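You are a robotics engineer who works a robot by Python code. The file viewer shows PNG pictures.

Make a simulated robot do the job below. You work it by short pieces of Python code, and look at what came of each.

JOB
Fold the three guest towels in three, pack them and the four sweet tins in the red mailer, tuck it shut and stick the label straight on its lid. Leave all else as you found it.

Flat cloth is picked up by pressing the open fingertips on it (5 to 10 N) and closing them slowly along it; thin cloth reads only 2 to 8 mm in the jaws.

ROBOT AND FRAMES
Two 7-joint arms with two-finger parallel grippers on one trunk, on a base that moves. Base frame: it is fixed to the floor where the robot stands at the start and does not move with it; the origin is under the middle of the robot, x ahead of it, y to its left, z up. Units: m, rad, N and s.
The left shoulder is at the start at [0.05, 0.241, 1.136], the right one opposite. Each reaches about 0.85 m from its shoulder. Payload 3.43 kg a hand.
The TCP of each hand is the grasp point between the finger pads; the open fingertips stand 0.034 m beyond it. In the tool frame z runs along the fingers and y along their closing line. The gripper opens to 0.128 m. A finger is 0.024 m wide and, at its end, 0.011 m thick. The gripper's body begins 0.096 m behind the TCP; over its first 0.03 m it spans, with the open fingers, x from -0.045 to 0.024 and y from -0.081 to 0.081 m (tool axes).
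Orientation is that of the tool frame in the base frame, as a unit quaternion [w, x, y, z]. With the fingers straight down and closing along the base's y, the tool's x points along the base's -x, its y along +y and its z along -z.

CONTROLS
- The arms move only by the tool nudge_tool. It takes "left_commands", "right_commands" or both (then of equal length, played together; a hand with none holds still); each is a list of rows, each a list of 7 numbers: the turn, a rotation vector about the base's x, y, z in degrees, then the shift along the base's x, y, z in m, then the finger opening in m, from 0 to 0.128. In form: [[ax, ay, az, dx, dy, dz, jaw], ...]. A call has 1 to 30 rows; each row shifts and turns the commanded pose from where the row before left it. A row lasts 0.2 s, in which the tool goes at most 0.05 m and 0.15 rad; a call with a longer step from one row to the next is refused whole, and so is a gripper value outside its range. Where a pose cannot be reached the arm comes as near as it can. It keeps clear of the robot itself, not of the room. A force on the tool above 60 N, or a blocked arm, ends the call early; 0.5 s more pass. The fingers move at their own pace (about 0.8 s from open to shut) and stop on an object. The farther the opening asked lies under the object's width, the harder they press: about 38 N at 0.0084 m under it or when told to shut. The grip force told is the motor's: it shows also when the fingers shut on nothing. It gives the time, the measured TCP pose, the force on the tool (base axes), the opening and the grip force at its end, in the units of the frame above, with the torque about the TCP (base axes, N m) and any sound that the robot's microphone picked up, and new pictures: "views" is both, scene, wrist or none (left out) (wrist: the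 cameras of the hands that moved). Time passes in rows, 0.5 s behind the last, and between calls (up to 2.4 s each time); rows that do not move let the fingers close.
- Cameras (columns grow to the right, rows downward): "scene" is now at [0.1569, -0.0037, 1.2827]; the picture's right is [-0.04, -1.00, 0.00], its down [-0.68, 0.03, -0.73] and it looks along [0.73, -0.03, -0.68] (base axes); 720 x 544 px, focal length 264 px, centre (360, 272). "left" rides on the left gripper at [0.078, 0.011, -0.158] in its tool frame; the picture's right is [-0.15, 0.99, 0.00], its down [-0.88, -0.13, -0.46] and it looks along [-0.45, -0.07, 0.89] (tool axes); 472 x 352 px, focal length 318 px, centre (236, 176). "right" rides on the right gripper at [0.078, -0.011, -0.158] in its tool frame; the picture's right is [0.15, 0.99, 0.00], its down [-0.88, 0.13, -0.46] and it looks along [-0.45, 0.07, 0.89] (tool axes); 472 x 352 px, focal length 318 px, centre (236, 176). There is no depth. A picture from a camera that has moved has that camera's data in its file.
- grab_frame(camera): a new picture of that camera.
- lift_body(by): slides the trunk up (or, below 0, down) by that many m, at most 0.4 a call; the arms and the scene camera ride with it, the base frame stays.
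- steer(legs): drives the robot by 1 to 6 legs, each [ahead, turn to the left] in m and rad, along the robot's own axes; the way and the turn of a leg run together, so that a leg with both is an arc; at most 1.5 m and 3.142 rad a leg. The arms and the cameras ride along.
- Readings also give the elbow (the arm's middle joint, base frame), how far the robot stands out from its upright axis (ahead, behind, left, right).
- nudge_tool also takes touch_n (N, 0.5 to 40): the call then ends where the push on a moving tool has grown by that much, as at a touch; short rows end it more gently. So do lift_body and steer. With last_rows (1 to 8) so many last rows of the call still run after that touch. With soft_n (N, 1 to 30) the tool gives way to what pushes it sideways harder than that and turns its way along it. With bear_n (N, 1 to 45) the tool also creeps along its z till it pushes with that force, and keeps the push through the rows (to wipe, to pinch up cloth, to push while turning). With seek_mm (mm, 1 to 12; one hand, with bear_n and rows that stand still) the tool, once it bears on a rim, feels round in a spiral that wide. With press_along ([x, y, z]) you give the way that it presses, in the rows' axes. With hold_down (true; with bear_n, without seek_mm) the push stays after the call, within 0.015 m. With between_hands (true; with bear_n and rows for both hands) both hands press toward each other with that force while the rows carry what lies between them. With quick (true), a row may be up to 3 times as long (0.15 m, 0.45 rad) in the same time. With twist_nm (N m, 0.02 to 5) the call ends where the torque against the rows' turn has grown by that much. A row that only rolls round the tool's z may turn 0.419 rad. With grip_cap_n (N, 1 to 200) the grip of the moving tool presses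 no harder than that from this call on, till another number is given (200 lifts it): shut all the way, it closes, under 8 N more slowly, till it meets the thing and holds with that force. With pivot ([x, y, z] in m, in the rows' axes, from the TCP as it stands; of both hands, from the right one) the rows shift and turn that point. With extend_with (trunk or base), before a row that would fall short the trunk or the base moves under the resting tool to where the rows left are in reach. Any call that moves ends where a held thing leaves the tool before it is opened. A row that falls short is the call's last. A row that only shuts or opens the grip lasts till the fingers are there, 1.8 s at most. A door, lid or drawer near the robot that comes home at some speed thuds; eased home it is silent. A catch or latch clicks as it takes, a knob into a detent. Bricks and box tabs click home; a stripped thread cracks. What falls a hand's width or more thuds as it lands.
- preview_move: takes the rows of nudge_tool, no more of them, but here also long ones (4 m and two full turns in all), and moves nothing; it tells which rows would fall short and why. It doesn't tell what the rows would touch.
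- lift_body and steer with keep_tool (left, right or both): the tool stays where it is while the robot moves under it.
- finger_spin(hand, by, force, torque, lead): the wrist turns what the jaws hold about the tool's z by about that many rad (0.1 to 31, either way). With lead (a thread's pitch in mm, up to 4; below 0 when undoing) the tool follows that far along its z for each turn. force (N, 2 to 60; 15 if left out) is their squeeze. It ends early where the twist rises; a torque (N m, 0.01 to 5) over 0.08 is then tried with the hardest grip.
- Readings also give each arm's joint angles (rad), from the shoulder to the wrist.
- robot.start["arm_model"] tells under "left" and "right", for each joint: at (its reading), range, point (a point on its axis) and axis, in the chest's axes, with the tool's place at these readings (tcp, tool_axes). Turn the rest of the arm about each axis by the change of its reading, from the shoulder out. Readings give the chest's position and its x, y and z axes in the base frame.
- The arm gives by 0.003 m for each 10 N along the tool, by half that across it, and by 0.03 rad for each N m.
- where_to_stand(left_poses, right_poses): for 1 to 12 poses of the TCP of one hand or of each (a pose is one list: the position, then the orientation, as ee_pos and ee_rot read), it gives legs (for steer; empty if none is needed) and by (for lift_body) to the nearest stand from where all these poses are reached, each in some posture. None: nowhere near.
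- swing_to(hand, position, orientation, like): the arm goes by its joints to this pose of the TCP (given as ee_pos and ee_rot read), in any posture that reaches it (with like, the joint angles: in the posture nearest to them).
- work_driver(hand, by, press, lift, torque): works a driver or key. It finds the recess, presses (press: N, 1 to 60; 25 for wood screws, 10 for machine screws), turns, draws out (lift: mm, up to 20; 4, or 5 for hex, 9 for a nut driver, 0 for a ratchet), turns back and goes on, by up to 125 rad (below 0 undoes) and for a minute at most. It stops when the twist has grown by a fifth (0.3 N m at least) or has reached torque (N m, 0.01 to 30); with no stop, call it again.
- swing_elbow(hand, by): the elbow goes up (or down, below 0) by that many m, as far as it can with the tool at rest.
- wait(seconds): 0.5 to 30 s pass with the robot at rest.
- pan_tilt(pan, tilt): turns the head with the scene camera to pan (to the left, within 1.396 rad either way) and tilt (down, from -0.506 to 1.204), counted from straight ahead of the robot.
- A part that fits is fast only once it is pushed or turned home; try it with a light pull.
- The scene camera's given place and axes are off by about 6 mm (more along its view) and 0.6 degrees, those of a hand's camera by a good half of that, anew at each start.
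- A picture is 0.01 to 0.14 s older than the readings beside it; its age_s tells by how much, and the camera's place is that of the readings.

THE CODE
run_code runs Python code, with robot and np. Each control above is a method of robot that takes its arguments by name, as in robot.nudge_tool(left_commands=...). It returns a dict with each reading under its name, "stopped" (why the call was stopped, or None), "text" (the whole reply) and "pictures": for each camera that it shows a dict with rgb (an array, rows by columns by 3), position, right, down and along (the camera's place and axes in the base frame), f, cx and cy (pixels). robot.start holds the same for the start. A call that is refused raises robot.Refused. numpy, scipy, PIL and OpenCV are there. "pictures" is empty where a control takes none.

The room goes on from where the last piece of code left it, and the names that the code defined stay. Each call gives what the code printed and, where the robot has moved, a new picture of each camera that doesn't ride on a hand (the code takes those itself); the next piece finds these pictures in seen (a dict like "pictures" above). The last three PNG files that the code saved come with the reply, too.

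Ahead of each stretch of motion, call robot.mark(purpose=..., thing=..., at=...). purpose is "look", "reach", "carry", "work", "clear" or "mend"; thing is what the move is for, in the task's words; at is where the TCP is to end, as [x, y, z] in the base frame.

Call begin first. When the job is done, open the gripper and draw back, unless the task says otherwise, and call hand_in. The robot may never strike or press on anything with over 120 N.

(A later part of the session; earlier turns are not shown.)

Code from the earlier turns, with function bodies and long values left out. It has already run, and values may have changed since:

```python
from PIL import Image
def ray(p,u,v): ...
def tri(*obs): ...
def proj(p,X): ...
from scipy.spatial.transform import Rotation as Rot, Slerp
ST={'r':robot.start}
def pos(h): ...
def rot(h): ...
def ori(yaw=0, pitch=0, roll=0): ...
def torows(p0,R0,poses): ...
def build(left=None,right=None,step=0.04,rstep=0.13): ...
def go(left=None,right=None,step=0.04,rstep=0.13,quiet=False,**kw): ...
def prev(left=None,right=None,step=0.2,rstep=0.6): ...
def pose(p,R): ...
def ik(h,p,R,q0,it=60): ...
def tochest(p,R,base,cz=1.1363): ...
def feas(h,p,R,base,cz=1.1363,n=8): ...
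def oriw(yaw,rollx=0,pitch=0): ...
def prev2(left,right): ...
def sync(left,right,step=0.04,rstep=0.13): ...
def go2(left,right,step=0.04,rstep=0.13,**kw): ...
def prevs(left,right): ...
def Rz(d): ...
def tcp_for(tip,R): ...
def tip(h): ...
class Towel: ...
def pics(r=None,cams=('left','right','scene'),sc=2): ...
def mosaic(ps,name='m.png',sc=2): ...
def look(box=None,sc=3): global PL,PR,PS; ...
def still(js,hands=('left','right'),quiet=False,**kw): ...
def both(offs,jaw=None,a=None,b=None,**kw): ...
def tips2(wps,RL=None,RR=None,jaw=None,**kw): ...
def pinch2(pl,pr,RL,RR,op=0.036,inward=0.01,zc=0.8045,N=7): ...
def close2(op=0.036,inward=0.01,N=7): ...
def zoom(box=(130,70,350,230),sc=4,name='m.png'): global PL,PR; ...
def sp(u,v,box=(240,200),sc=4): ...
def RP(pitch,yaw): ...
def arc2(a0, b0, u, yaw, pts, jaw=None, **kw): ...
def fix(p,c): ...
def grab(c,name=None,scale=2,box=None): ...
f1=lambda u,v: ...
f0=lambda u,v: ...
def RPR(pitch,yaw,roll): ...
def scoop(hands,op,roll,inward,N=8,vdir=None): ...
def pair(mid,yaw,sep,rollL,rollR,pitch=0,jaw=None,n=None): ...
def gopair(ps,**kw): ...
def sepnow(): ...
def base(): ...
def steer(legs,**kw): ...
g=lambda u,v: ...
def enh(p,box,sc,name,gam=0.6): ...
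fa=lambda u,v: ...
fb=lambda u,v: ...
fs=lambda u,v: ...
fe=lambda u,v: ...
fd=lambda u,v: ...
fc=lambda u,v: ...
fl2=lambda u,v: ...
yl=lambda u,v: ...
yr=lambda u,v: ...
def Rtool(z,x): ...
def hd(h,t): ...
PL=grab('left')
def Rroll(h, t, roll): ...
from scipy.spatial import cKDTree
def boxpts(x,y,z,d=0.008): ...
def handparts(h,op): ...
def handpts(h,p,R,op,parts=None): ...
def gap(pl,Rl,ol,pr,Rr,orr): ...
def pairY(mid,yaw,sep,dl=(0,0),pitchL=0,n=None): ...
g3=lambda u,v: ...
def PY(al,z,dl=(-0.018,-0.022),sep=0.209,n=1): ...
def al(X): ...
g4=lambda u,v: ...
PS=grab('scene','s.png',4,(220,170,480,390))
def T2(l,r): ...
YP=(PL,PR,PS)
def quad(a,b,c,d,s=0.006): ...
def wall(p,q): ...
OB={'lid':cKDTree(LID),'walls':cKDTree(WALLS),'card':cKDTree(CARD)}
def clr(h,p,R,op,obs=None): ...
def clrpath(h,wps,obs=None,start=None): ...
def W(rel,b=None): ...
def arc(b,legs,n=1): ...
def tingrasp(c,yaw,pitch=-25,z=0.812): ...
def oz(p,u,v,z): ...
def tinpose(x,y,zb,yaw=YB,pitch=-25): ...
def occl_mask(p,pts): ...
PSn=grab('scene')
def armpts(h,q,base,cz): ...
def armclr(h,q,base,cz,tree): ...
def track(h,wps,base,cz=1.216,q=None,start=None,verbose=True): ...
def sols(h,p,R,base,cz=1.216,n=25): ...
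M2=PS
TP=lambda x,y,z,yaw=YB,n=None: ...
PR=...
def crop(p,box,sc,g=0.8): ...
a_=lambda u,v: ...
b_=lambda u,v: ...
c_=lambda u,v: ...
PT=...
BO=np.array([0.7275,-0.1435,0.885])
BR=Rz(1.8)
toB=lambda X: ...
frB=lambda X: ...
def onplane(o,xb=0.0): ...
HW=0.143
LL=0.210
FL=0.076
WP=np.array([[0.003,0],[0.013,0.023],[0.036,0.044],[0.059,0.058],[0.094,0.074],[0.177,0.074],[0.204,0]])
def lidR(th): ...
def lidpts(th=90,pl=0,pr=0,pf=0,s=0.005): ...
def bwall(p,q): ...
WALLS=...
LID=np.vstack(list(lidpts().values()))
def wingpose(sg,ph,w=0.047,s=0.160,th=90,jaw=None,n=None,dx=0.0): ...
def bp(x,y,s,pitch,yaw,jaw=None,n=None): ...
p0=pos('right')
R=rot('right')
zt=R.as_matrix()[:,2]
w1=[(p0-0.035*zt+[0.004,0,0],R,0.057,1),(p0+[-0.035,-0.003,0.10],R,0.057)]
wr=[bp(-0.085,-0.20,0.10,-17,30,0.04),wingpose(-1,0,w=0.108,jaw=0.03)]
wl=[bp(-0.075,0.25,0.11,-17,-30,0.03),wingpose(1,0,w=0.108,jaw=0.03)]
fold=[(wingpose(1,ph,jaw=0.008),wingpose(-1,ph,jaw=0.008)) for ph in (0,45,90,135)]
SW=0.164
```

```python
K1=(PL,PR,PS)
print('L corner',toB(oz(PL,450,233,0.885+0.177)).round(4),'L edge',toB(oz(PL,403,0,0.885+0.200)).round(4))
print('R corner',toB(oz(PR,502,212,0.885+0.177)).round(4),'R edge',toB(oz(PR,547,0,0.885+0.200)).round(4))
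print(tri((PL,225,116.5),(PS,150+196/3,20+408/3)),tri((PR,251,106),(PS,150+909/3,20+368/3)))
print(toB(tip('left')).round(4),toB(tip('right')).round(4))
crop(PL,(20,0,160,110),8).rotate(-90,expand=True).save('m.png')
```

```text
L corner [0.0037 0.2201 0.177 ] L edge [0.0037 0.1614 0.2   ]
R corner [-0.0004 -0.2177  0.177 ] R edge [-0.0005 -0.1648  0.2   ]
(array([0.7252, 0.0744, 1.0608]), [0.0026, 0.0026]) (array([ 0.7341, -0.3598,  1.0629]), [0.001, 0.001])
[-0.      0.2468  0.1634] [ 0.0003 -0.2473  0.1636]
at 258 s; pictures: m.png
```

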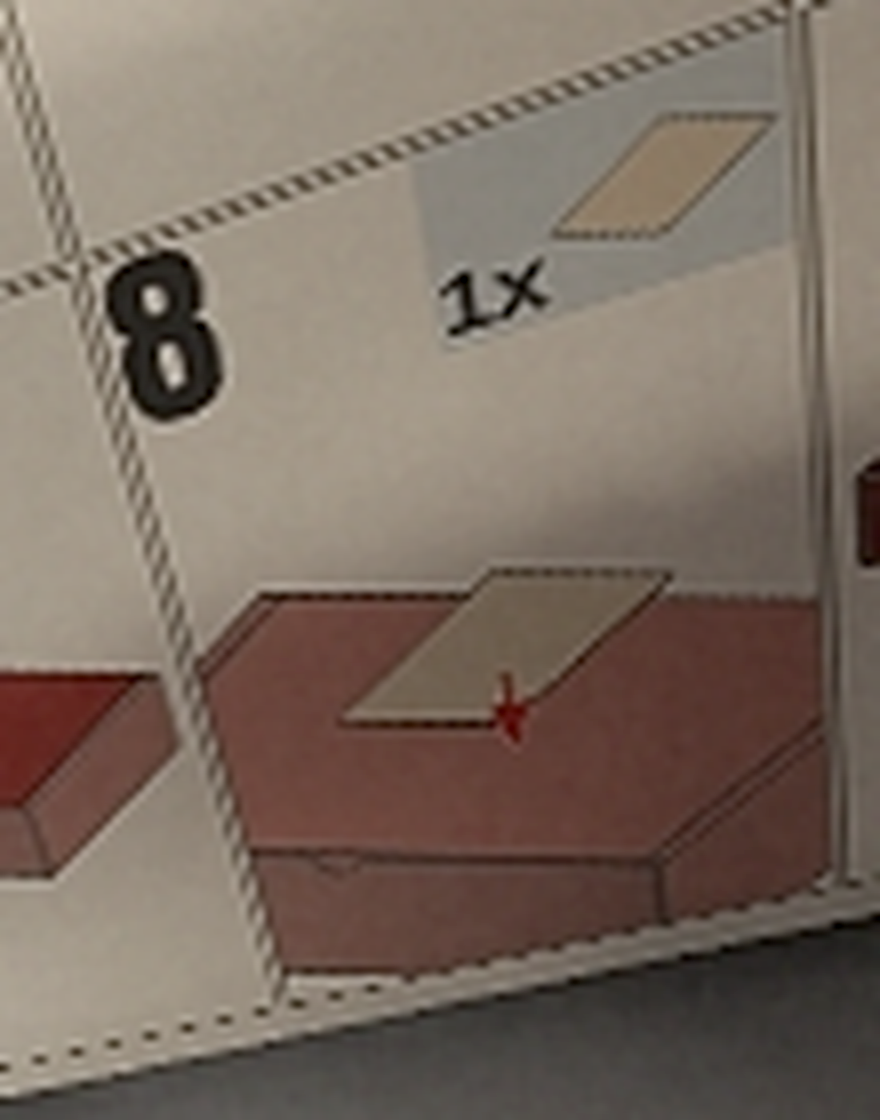

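```python
for h,P_,obs in (('left',PL,((425,280),(508,269))),('right',PR,((444,259),(531,272)))):
    op=ST['r'][h+'_opening']; R=rot(h)
    print(h,[(2*proj(P_,pos(h)+R.apply([0.012,s*op/2,0.034]))).round(0) for s in (-1,1)],obs)
    print('  tips by picture',[toB(oz(P_,u,v,tip(h)[2])).round(4) for u,v in obs])
```

```text
left [array([429., 269.]), array([512., 258.])] ((425, 280), (508, 269))
  tips by picture [array([0.0153, 0.2381, 0.1634]), array([-0.0116,  0.2384,  0.1634])]
right [array([452., 250.]), array([534., 262.])] ((444, 259), (531, 272))
  tips by picture [array([-0.015 , -0.2387,  0.1636]), array([ 0.0131, -0.2388,  0.1636])]
at 258 s; pictures: none, as the robot has not moved
```

```python
BO=frB([0.001,0.0005,0])
WPz=lambda sg,ph,jaw,n=None,**k: wingpose(sg,ph,w=k.pop('w',0.045),s=k.pop('s',SW),jaw=jaw,n=n,**k)
go2([WPz(1,0,0.022,2,w=0.06),WPz(1,0,0.009,1)],[WPz(-1,0,0.022,2,w=0.06),WPz(-1,0,0.009,1)],quiet=True)
robot.mark(purpose='work',thing="wings of the red mailer's lid",at=[float(x) for x in WPz(1,135,0)[0].round(3)])
phs=np.arange(7.5,136,7.5)
r=go2([WPz(1,ph,0.009,1) for ph in phs],[WPz(-1,ph,0.009,1) for ph in phs])
print(r['left_torque'],r['right_torque'])
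look((150,20,520,340),3)
```

```text
t 263.2 stopped: None
  left {'ee_pos': [0.6931, -0.0314, 1.0835], 'ee_rot': [-0.002, 0.918, 0.397, -0.001], 'wrist_force': [-3.3, 4.1, -0.4], 'opening': 0.0092, 'finger_force': 0.8, 'elbow': [0.463, 0.157, 1.358]}
  right {'ee_pos': [0.7003, -0.256, 1.084], 'ee_rot': [-0.001, 0.929, -0.37, 0.001], 'wrist_force': [0.1, -3.4, -0.6], 'opening': 0.0088, 'finger_force': 1.2, 'elbow': [0.488, -0.459, 1.253]}
  | left joints allow a turn about the tool's z of: [4.538, -1.571]
  | right joints allow a turn about the tool's z of: [1.396, -4.538]
  | stops so far: 1
[-0.46, -0.49, -0.05] [0.01, 0.11, 0.05]
at 263 s; pictures: scene, l.png, r.png, s.png
```

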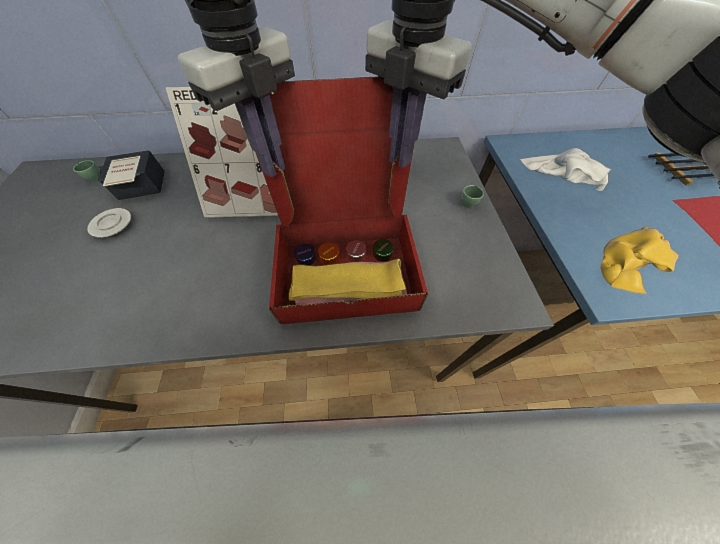

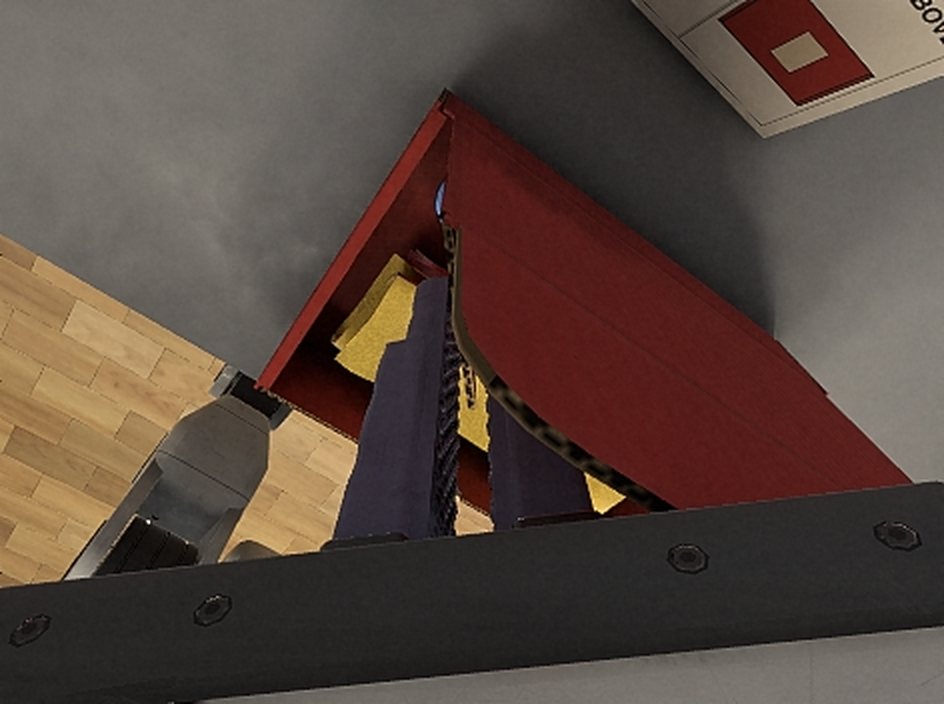

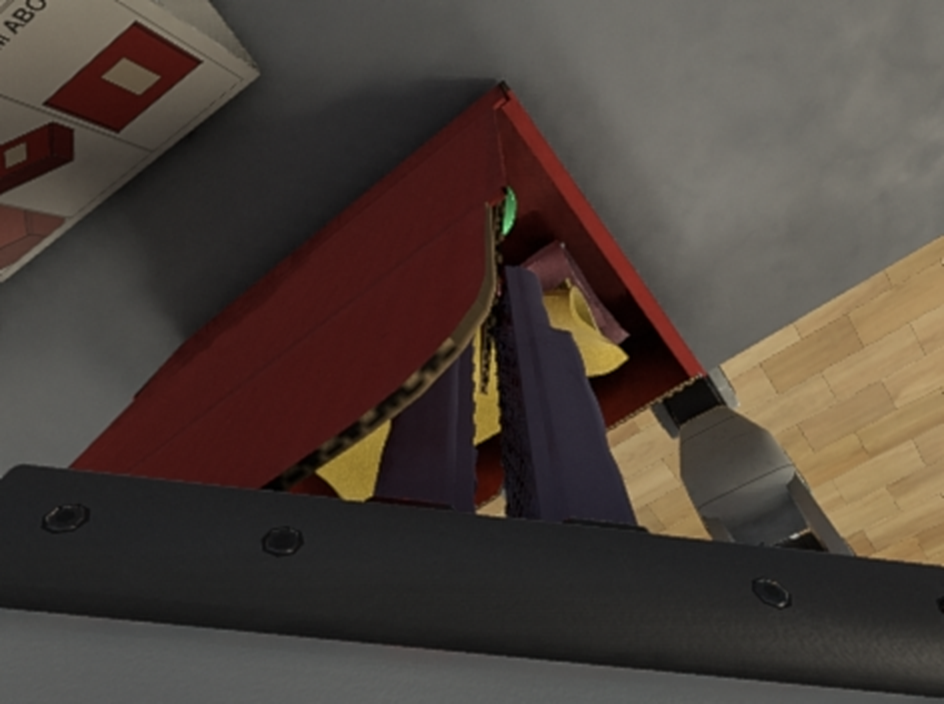

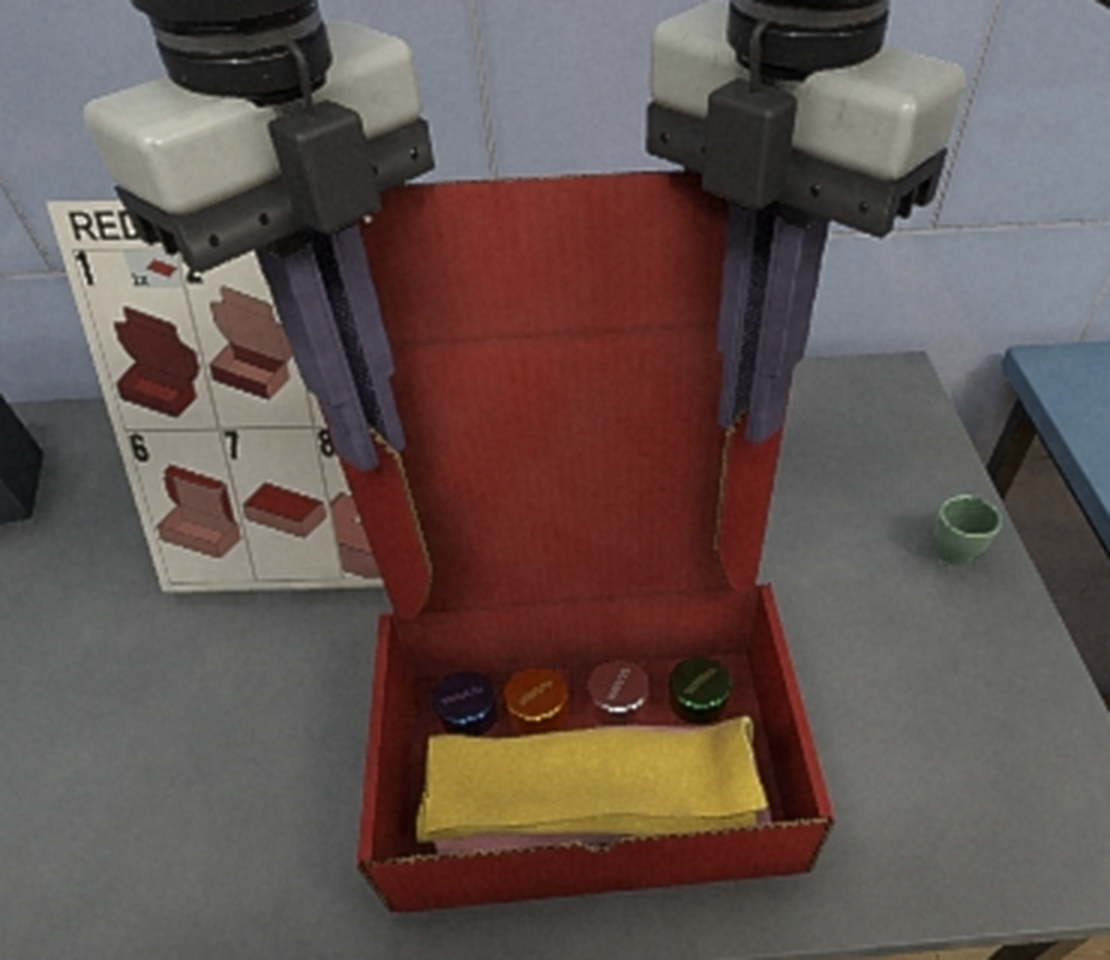

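```python
K2=(PL,PR,PS)
seq=[(128,0.014),(121,0.021),(114,0.028),(107,0.036)]
r=go2([WPz(1,ph,j,1) for ph,j in seq],[WPz(-1,ph,j,1) for ph,j in seq])
look((150,20,520,340),3)
```

```text
t 264.7 stopped: None
  left {'ee_pos': [0.6814, -0.0152, 1.0823], 'ee_rot': [0.0, 0.987, 0.162, 0.002], 'wrist_force': [-0.4, -0.5, 0.1], 'opening': 0.0359, 'finger_force': 0.2, 'elbow': [0.458, 0.184, 1.353]}
  right {'ee_pos': [0.6896, -0.2733, 1.0824], 'ee_rot': [0.0, 0.992, -0.129, 0.0], 'wrist_force': [0.2, -0.3, -0.8], 'opening': 0.0362, 'finger_force': 0.3, 'elbow': [0.483, -0.481, 1.25]}
  | left joints allow a turn about the tool's z of: [4.189, -2.094]
  | right joints allow a turn about the tool's z of: [1.92, -4.014]
  | stops so far: 1
at 265 s; pictures: scene, l.png, r.png, s.png
```

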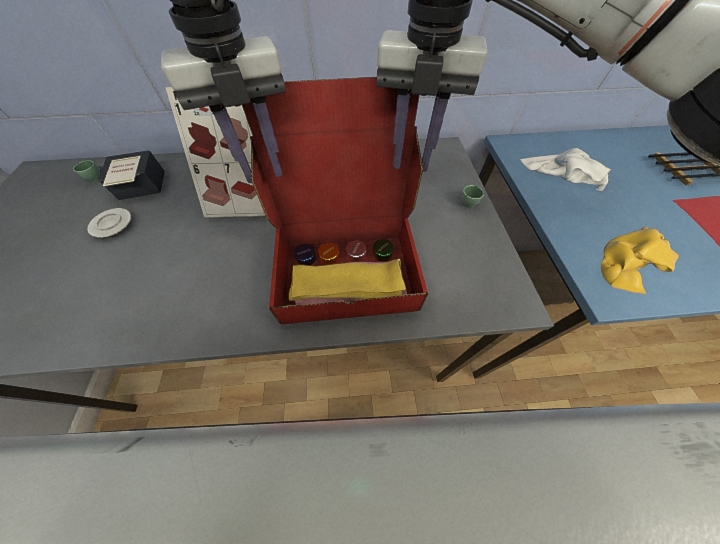

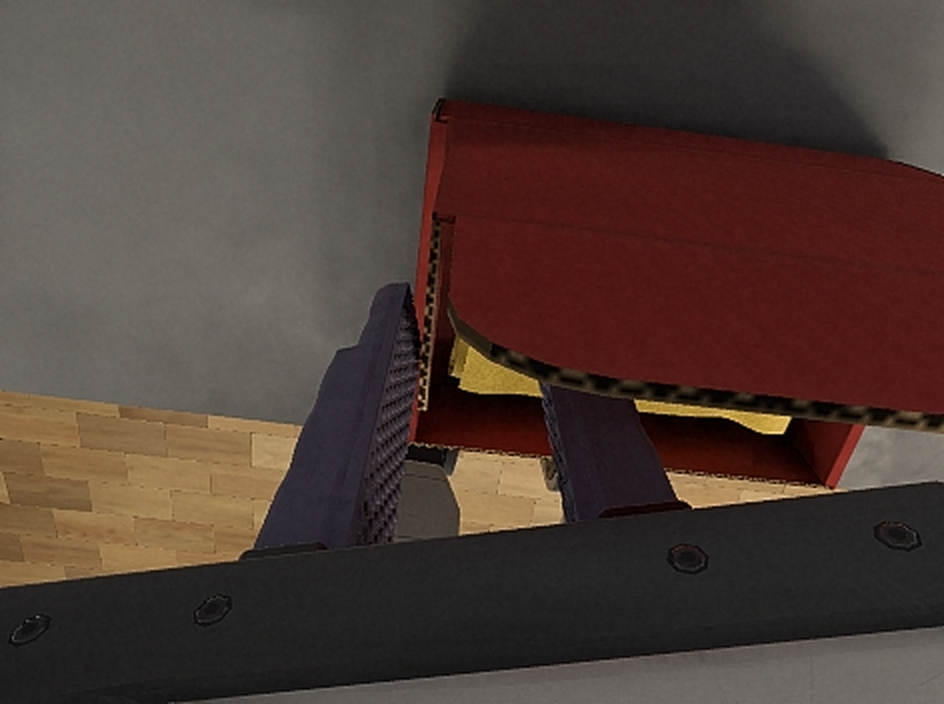

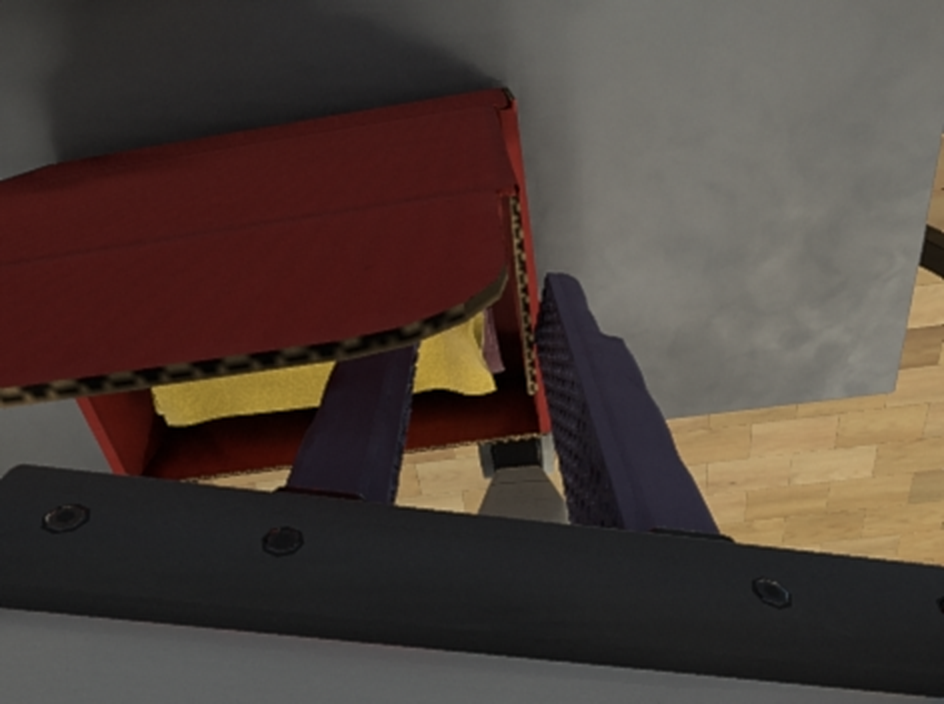

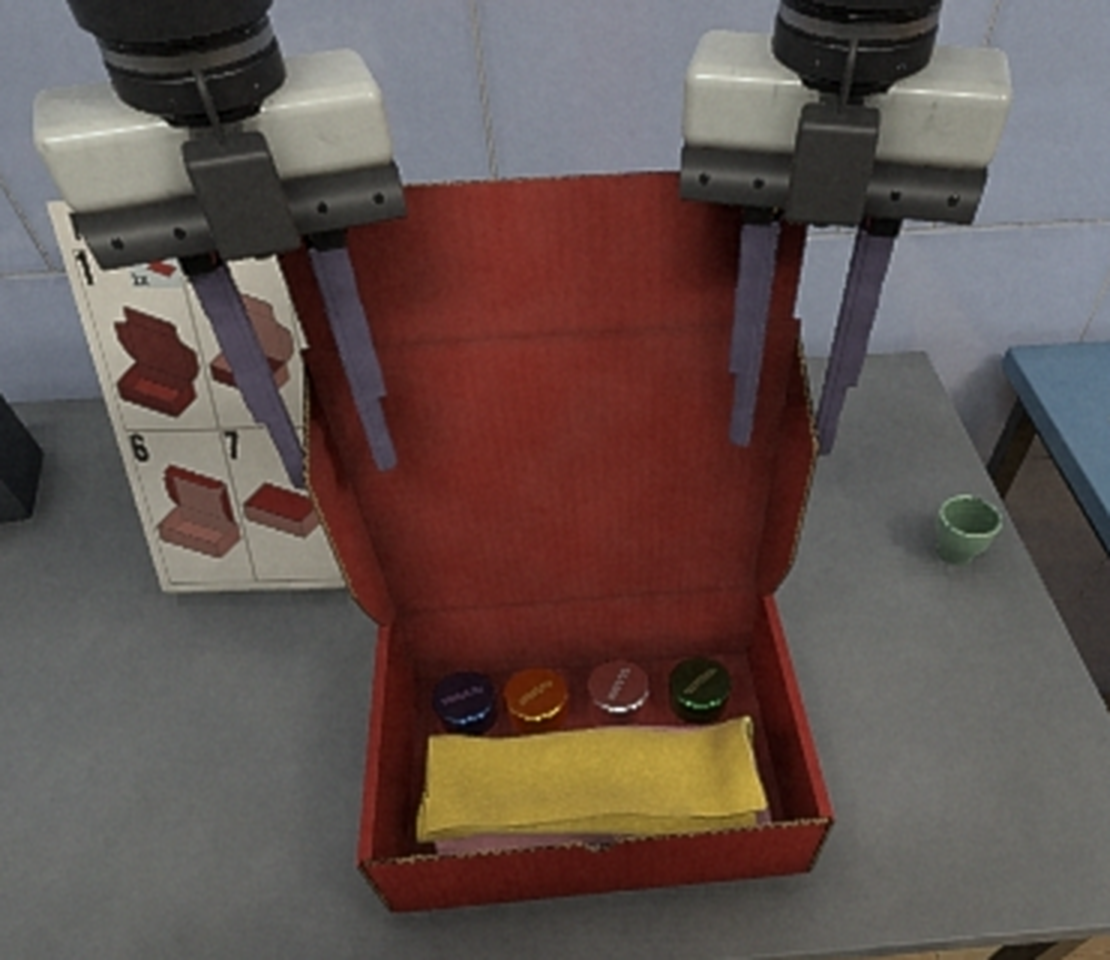

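```python
K3=(PL,PR,PS)
def Bz(p,u,v,s): return toB(oz(p,u,v,0.885+s)).round(4)
for nm,p,a,c in (('L',PL,(437,216),(422,410)),('R',PR,(513,196),(533,393))):
    A_,C_=Bz(p,*a,0.204),Bz(p,*c,0.177); d=C_-A_
    print(nm,A_,C_,np.degrees(np.arctan2(-d[0],d[1]*(1 if nm=='L' else -1))).round(1))
print('rim BL',Bz(PL,438,100,0.0),'rim FL',Bz(PL,410,443,0.001),'FR',Bz(PL,836,488,0.001))
print('rim BR',Bz(PR,510,89,0.0),'rim FR',Bz(PR,552,433,0.001))
M=Image.new('RGB',(1440,1100)); M.paste(crop(PL,(180,100,270,237),8,0.6),(0,0)); M.paste(crop(PR,(215,85,305,222),8,0.6),(720,0)); M.save('m.png')
```

```text
L [-0.0059  0.1425  0.204 ] [-0.0787  0.1401  0.177 ] 91.9
R [-0.0019 -0.142   0.204 ] [-0.0737 -0.1417  0.177 ] 90.2
rim BL [-0.0002  0.1528  0.    ] rim FL [-0.2181  0.1453  0.001 ] FR [-0.2128 -0.1556  0.001 ]
rim BR [ 0.0039 -0.1516  0.    ] rim FR [-0.2134 -0.1542  0.001 ]
at 265 s; pictures: m.png
```

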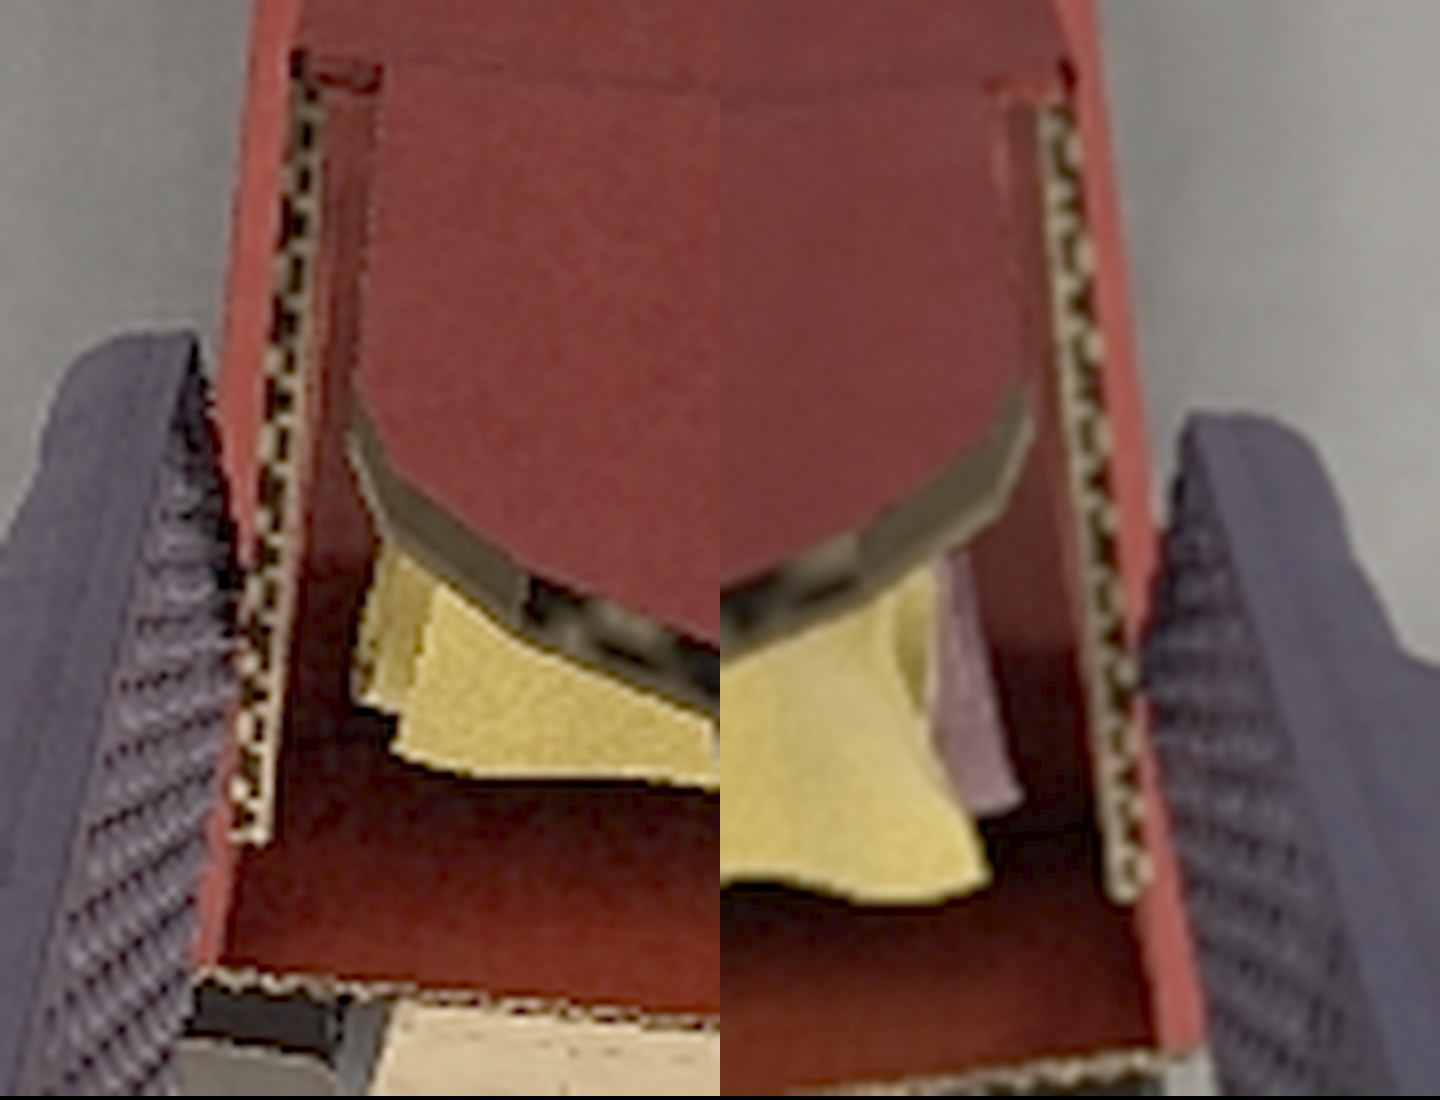

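```python
robot.mark(purpose='clear',thing="wings of the red mailer's lid",at=[float(x) for x in WPz(1,95,0,s=0.215,w=0.05)[0].round(3)])
r=go2([WPz(1,100,0.05,1,s=0.172,w=0.048),WPz(1,90,0.055,2,s=0.215,w=0.052)],[WPz(-1,98,0.05,1,s=0.172,w=0.048),WPz(-1,85,0.055,2,s=0.215,w=0.052)])
look((150,20,520,340),3)
```

```text
t 266.3 stopped: None
  left {'ee_pos': [0.6719, -0.0019, 1.1349], 'ee_rot': [0.001, 1.0, 0.017, 0.0], 'wrist_force': [-0.1, 0.1, -1.7], 'opening': 0.0559, 'finger_force': 0.1, 'elbow': [0.443, 0.194, 1.371]}
  right {'ee_pos': [0.6806, -0.2923, 1.1343], 'ee_rot': [-0.001, 0.998, 0.06, 0.003], 'wrist_force': [-0.2, 0.2, 0.3], 'opening': 0.0554, 'finger_force': 0.1, 'elbow': [0.471, -0.494, 1.29]}
  | left joints allow a turn about the tool's z of: [3.84, -2.443]
  | right joints allow a turn about the tool's z of: [2.269, -3.665]
  | stops so far: 1
at 266 s; pictures: scene, l.png, r.png, s.png
```

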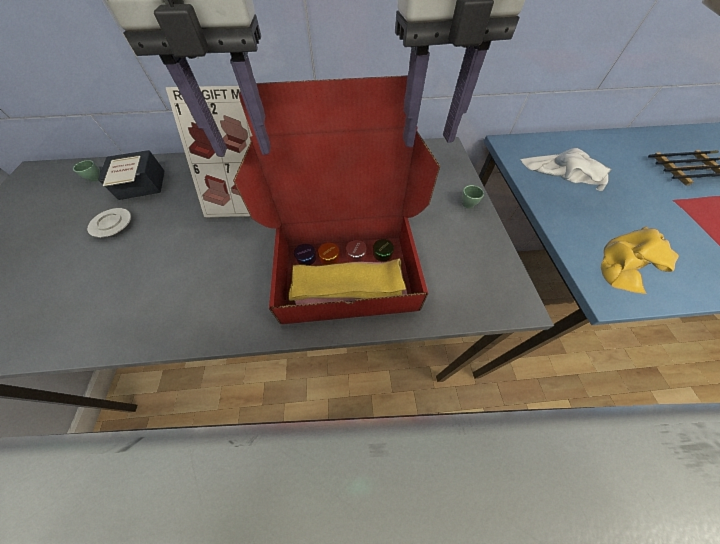

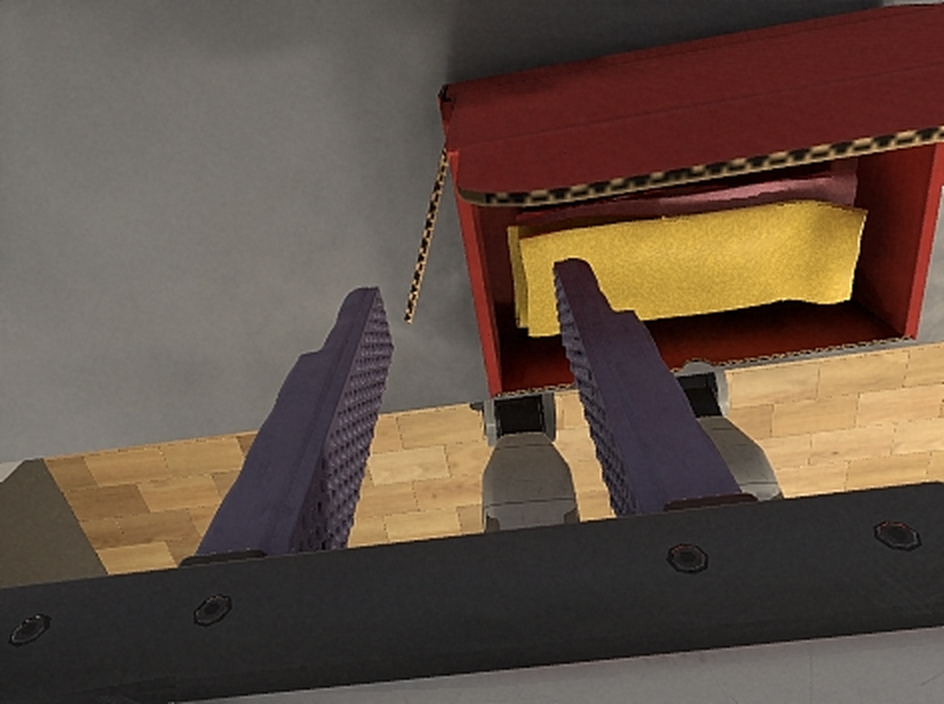

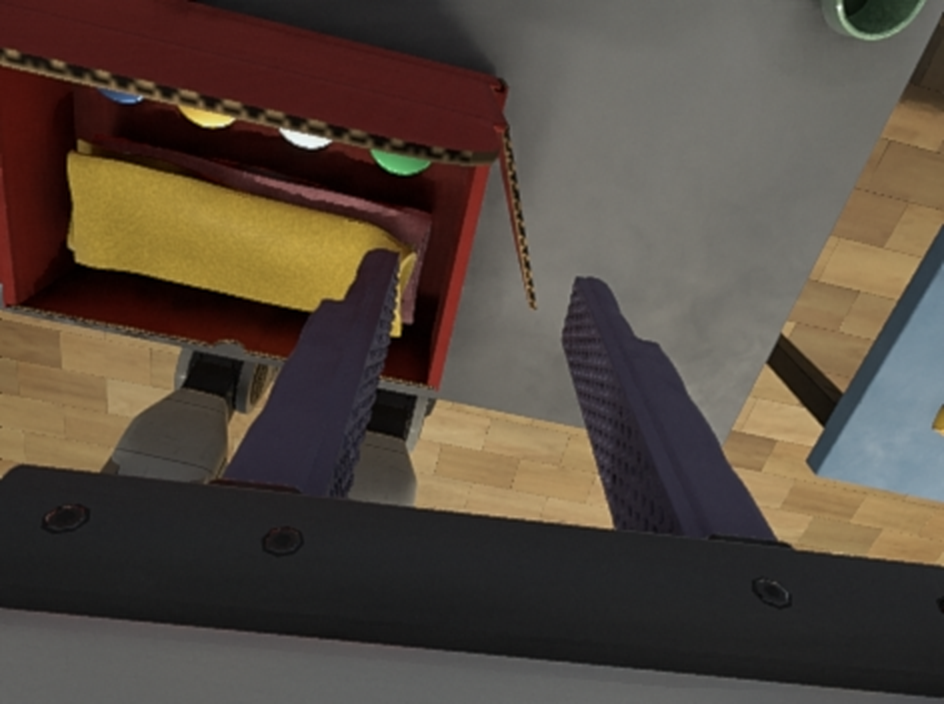

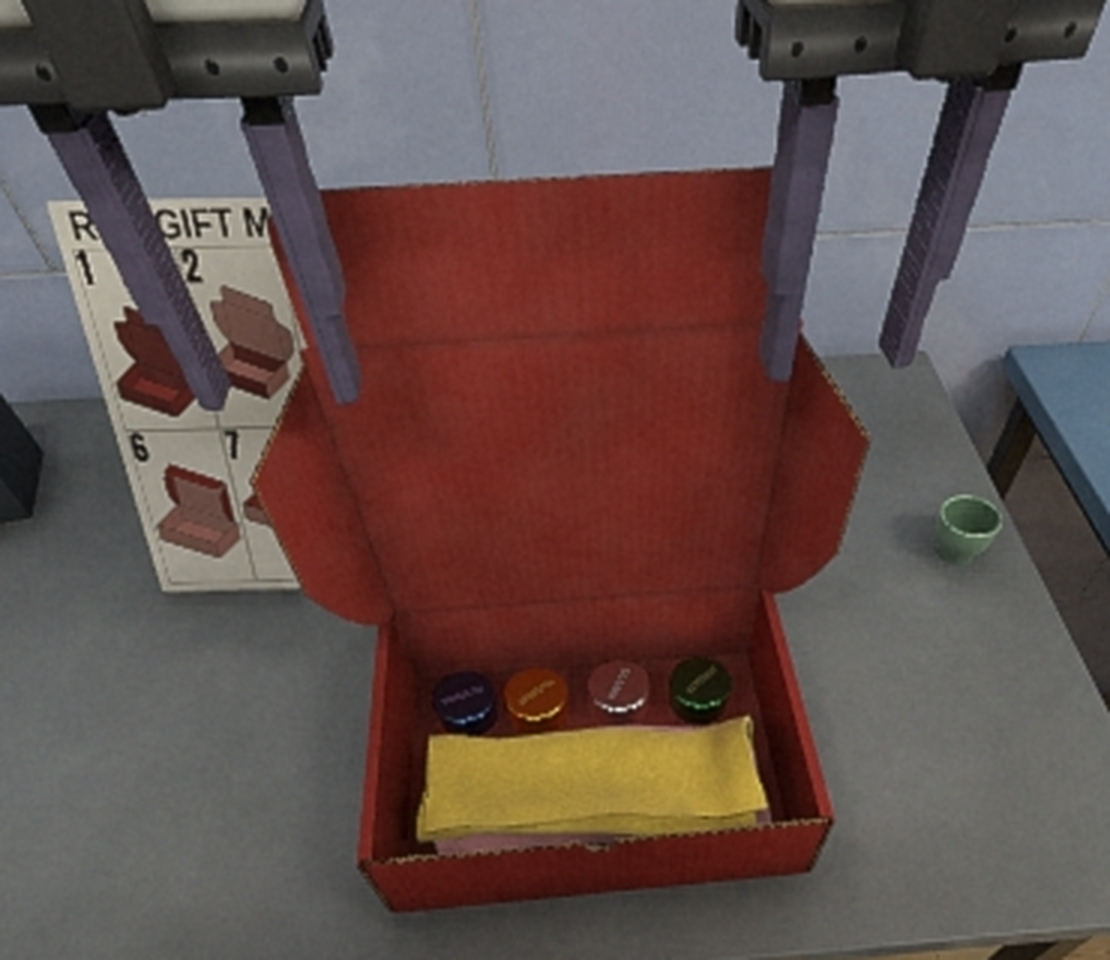

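```python
K4=(PL,PR,PS)
for nm,p,a,c in (('L',PL,(445,150),(407,323)),('R',PR,(504,132),(533,308))):
    A_,C_=Bz(p,*a,0.204),Bz(p,*c,0.177); d=C_-A_
    print(nm,A_,C_,np.degrees(np.arctan2(-d[0],d[1]*(1 if nm=='L' else -1))).round(1))
print('flap top L',Bz(PL,490,200,0.286),Bz(PL,940,133,0.286),'R',Bz(PR,450,153,0.286),Bz(PR,5,58,0.286))
print('rim FL',Bz(PL,490,397,0.001),'FR',Bz(PL,916,338,0.001),'| R: FR',Bz(PR,437,390,0.001),'notch',Bz(PR,230,342,-0.004),Bz(PL,700,362,-0.004))
print('hinge ends',Bz(PL,441,92,0.0),Bz(PR,504,82,0.0))
print(ST['r']['text'])
```

```text
L [-0.0059  0.1441  0.204 ] [-0.074   0.1719  0.177 ] 67.8
R [-0.0029 -0.1427  0.204 ] [-0.0677 -0.1726  0.177 ] 65.2
flap top L [-0.0032  0.1319  0.286 ] [-0.003   0.0481  0.286 ] R [ 0.0012 -0.128   0.286 ] [-0.0013 -0.0483  0.286 ]
rim FL [-0.2193  0.1529  0.001 ] FR [-0.2148 -0.1545  0.001 ] | R: FR [-0.2163 -0.1548  0.001 ] notch [-0.2148 -0.0012 -0.004 ] [-0.215  -0.0038 -0.004 ]
hinge ends [-0.005  0.154  0.   ] [-0.0004 -0.1501  0.    ]
t: 266.3
left_ee_pos: [0.6719, -0.0019, 1.1349]
left_ee_rot: [0.001, 1.0, 0.017, 0.0]
left_wrist_force: [-0.1, 0.1, -1.7]
left_torque: [-0.16, -0.04, 0.03]
left_opening: 0.0559
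left_finger_force: 0.1
left_joint angles: [2.155, 0.412, -2.04, 1.299, -1.005, 1.532, 0.798]
left_elbow: [0.443, 0.194, 1.371]
right_ee_pos: [0.6806, -0.2923, 1.1343]
right_ee_rot: [-0.001, 0.998, 0.06, 0.003]
right_wrist_force: [-0.2, 0.2, 0.3]
right_torque: [-0.04, 0.02, 0.16]
right_opening: 0.0554
right_finger_force: 0.1
right_joint angles: [1.81, 0.384, -1.464, 1.204, -1.429, 1.826, 0.716]
right_elbow: [0.471, -0.494, 1.29]
left joints allow a turn about the tool's z of: [3.84, -2.443]
right joints allow a turn about the tool's z of: [2.269, -3.665]
trunk travel left (down, up): [-0.389, 0.012]
robot x, y, heading: [0.1418, -0.1515, -0.017]
stands out: [0.64, 0.28, 0.42, 0.4]
chest position: [0.1401, -0.1507, 1.2182]
chest axes: [[0.9999, -0.015, 0.0001], [0.015, 0.9999, 0.0], [-0.0001, 0.0, 1.0]]
head pan, tilt: [-0.051, 1.0]
stops so far: 1
at 266 s; pictures: none, as the robot has not moved
```

```python
BO=frB([-0.003,0.001,0]); BR=Rz(2.4)
def setwalls():
    global WALLS
    WALLS=np.vstack([bwall((-.2135,.1545),(-.2135,-.1545)),bwall((0,.1545),(0,-.1545))]+[bwall((-.2135,y),(0,y)) for y in (.1545,.146,-.146,-.1545)]); OB['walls']=cKDTree(WALLS)
setwalls()
def setlid(*a):
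    L=lidpts(*a); OB['lid']=cKDTree(np.vstack(list(L.values()))); return {k:cKDTree(v) for k,v in L.items()}
def flappose(ph,w=0.042,y=-0.09,jaw=None,n=None,tilt=35):
    Rf=Rot.from_euler('y',-ph,degrees=True); R=BR*Rf*RP(tilt,-90)
    t=frB(np.array([0,y,LL])+Rf.apply([0,0,w])); return (tcp_for(t,R),R,jaw,n)
def cup(sg,th,g=0.05,sB=0.15,ph=97,lean=20,dy=0,dn=0,n=None,yaw=59):
    Rb=RP(lean,sg*yaw); Lr=lidR(th)
    A_=Rb.apply([[x,sg*g/2,0] for x in (-.012,.012)]); B_=Rb.apply([[x,-sg*g/2,0] for x in (-.012,.012)])
    A_=Lr.inv().apply(A_); B_=Lr.inv().apply(B_)
    c=np.zeros(3); c[0]=0.0015+dn-B_[:,0].min(); c[2]=sB-B_[0,2]
    p_=np.radians(ph); nw=np.array([np.cos(p_),sg*np.sin(p_),0])
    d=((A_+c-[0,sg*HW,0])@nw).min(); c[1]=(0.0015-d)/nw[1]+sg*dy
    R=BR*Rb; return (tcp_for(frB(Lr.apply(c)),R),R,g,n)
T=setlid(90,67,66,0)
wr=[bp(-0.05,-0.19,0.235,15,-35,0.04),bp(-0.018,-0.185,0.255,30,-75,0.03),flappose(0,w=0.052,y=-0.17,jaw=0.026)]
wl=[bp(-0.045,0.195,0.205,8,25,0.05),cup(1,90,dy=0.055,dn=0.004)]
print(clrpath('right',wr),clrpath('left',wl))
wf=[flappose(0,jaw=0.009)]+[flappose(p_,jaw=0.009) for p_ in (34,68,102)]
prev(right=wr+wf); prev(left=wl+[cup(1,th) for th in (90,60,24)])
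for p_ in (0,50,102):
    T=setlid(90,67,66,p_); f=flappose(p_); print(p_,{k:v for k,v in clr('right',f[0],f[1],0.009,T).items() if k!='flap'},clr('left',*wl[-1][:3],T)['flap'])
for th in (90,70,50,35,24):
    T=setlid(th,97,97,35); c=cup(1,th); print(th,toB(c[0]).round(3),clr('left',*c[:3],{**T,'walls':OB['walls']}))
```

```text
{'lid': (0.018, 'f-'), 'walls': (0.217, 'f+'), 'card': (0.267, 'f-')} {'lid': (0.01, 'f+'), 'walls': (0.165, 'f+'), 'card': (0.158, 'f+')}
every row is in reach
every row is in reach
0 {'lid': (0.035, 'f+'), 'wl': (0.23, 'f+'), 'wr': (0.06, 'f+')} (0.098, 'f+')
50 {'lid': (0.035, 'f+'), 'wl': (0.229, 'f+'), 'wr': (0.058, 'f+')} (0.098, 'f+')
102 {'lid': (0.031, 'f+'), 'wl': (0.228, 'f+'), 'wr': (0.037, 'f+')} (0.098, 'f+')
90 [0.035 0.182 0.178] {'lid': (0.033, 'f-'), 'flap': (0.054, 'f-'), 'wl': (0.033, 'f-'), 'wr': (0.292, 'f+'), 'walls': (0.147, 'f-')}
70 [-0.017  0.182  0.169] {'lid': (0.032, 'f-'), 'flap': (0.059, 'f-'), 'wl': (0.032, 'f-'), 'wr': (0.291, 'f+'), 'walls': (0.133, 'f+')}
50 [-0.062  0.181  0.144] {'lid': (0.032, 'f-'), 'flap': (0.063, 'f-'), 'wl': (0.032, 'f-'), 'wr': (0.289, 'f+'), 'walls': (0.107, 'f+')}
35 [-0.089  0.18   0.115] {'lid': (0.027, 'f+'), 'flap': (0.065, 'f-'), 'wl': (0.027, 'f+'), 'wr': (0.287, 'f+'), 'walls': (0.078, 'f+')}
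24 [-0.102  0.18   0.093] {'lid': (0.022, 'f+'), 'flap': (0.065, 'f-'), 'wl': (0.022, 'f+'), 'wr': (0.286, 'f+'), 'walls': (0.056, 'f+')}
at 266 s; pictures: scene
```

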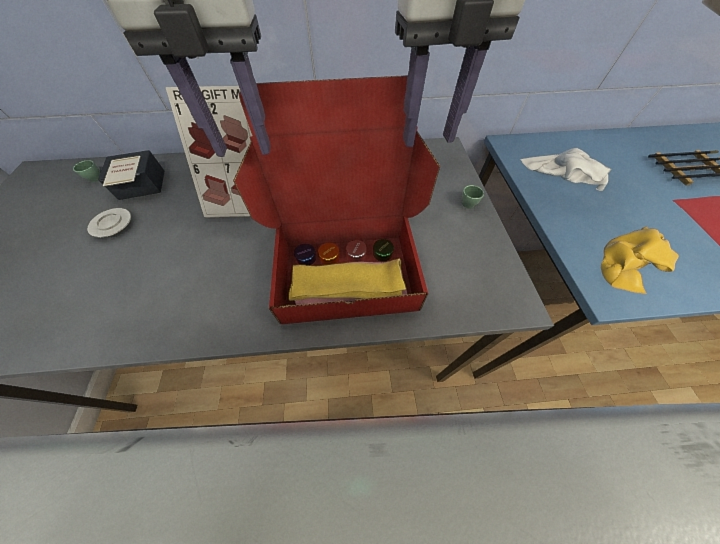

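```python
def cup(sg,th,g=0.05,sB=0.15,ph=97,lean=20,dy=0,dn=0,n=None,yaw=59):
    Rb=RP(lean,sg*yaw); Lr=lidR(th)
    A_=Rb.apply([[x,-sg*g/2,0] for x in (-.012,.012)]); B_=Rb.apply([[x,sg*g/2,0] for x in (-.012,.012)])
    A_=Lr.inv().apply(A_); B_=Lr.inv().apply(B_)
    c=np.zeros(3); c[0]=0.0015+dn-B_[:,0].min(); c[2]=sB-B_[0,2]
    p_=np.radians(ph); nw=np.array([np.cos(p_),sg*np.sin(p_),0])
    d=((A_+c-[0,sg*HW,0])@nw).min(); c[1]=(0.0015-d)/nw[1]+sg*dy
    cup.A=(A_+c).round(3); cup.B=(B_+c).round(3)
    R=BR*Rb; return (tcp_for(frB(Lr.apply(c)),R),R,g,n)
for th in (90,70,50,35,24):
    T=setlid(th,97,97,35); c=cup(1,th); print(th,toB(c[0]).round(3),cup.A[0],cup.B[0],clr('left',*c[:3],{**T,'walls':OB['walls']}))
T=setlid(90,67,66,0)
wl=[bp(-0.045,0.195,0.205,8,25,0.05),cup(1,90,dy=0.055,dn=0.005)]
print(clrpath('left',wl)); prev(left=wl+[cup(1,th) for th in (90,60,24)])
prev(right=wr+wf+[flappose(70,w=0.07,y=-0.15,jaw=0.03),cup(-1,90,dy=0.07,dn=0.005)]+[cup(-1,th) for th in (90,60,24)])
```

```text
90 [-0.008  0.146  0.178] [-0.041  0.139  0.15 ] [0.001 0.114 0.15 ] {'lid': (0.002, 'f+'), 'flap': (0.013, 'f+'), 'wl': (0.003, 'f-'), 'wr': (0.25, 'f+'), 'walls': (0.141, 'f+')}
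70 [-0.06   0.147  0.169] [-0.039  0.14   0.165] [0.001 0.114 0.15 ] {'lid': (0.002, 'f+'), 'flap': (0.02, 'f-'), 'wl': (0.002, 'f-'), 'wr': (0.251, 'f+'), 'walls': (0.132, 'f-')}
50 [-0.105  0.147  0.144] [-0.031  0.141  0.178] [0.001 0.115 0.15 ] {'lid': (0.003, 'f+'), 'flap': (0.016, 'f-'), 'wl': (0.002, 'f-'), 'wr': (0.251, 'f+'), 'walls': (0.107, 'f+')}
35 [-0.132  0.148  0.115] [-0.023  0.142  0.185] [0.002 0.116 0.15 ] {'lid': (0.003, 'f+'), 'flap': (0.017, 'f-'), 'wl': (0.003, 'f-'), 'wr': (0.252, 'f+'), 'walls': (0.078, 'f-')}
24 [-0.145  0.15   0.093] [-0.013  0.143  0.189] [0.004 0.117 0.15 ] {'lid': (0.002, 'f+'), 'flap': (0.017, 'f-'), 'wl': (0.002, 'f-'), 'wr': (0.254, 'f+'), 'walls': (0.056, 'f-')}
{'lid': (0.003, 'f+'), 'walls': (0.146, 'f+'), 'card': (0.193, 'f+')}
every row is in reach
every row is in reach
at 266 s; pictures: scene
```

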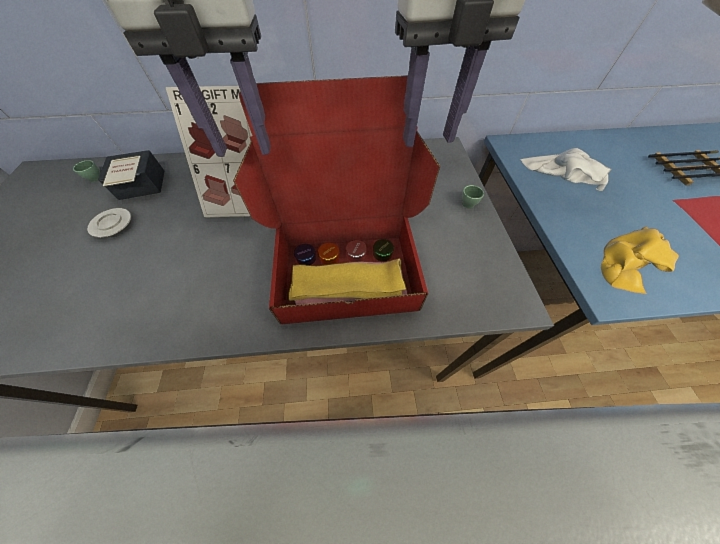

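```python
wl=[bp(-0.045,0.18,0.215,5,15,0.05),bp(-0.025,0.205,0.195,13,42,0.05),cup(1,90,dy=0.055,dn=0.005)]
print(clrpath('left',wl))
assert clrpath('left',wl)['lid'][0]>0.008
robot.mark(purpose='reach',thing="tuck flap of the red mailer",at=[float(x) for x in flappose(0)[0].round(3)])
go2(wl,wr)
look((150,20,520,340),3)
```

```text
{'lid': (0.013, 'f+'), 'walls': (0.146, 'f+'), 'card': (0.193, 'f+')}
t 270.1 stopped: None
  left {'ee_pos': [0.7143, 0.0593, 1.0617], 'ee_rot': [0.088, 0.847, 0.503, -0.148], 'wrist_force': [-1.2, 1.4, 1.5], 'opening': 0.05, 'finger_force': 0.1, 'elbow': [0.465, 0.215, 1.304]}
  right {'ee_pos': [0.7338, -0.3312, 1.1751], 'ee_rot': [-0.209, 0.686, -0.661, -0.219], 'wrist_force': [-0.6, -2.0, -0.5], 'opening': 0.0255, 'finger_force': 0.1, 'elbow': [0.458, -0.53, 1.282]}
  | left joints allow a turn about the tool's z of: [4.538, -1.745]
  | right joints allow a turn about the tool's z of: [1.047, -4.887]
  | stops so far: 1
at 270 s; pictures: scene, l.png, r.png, s.png
```

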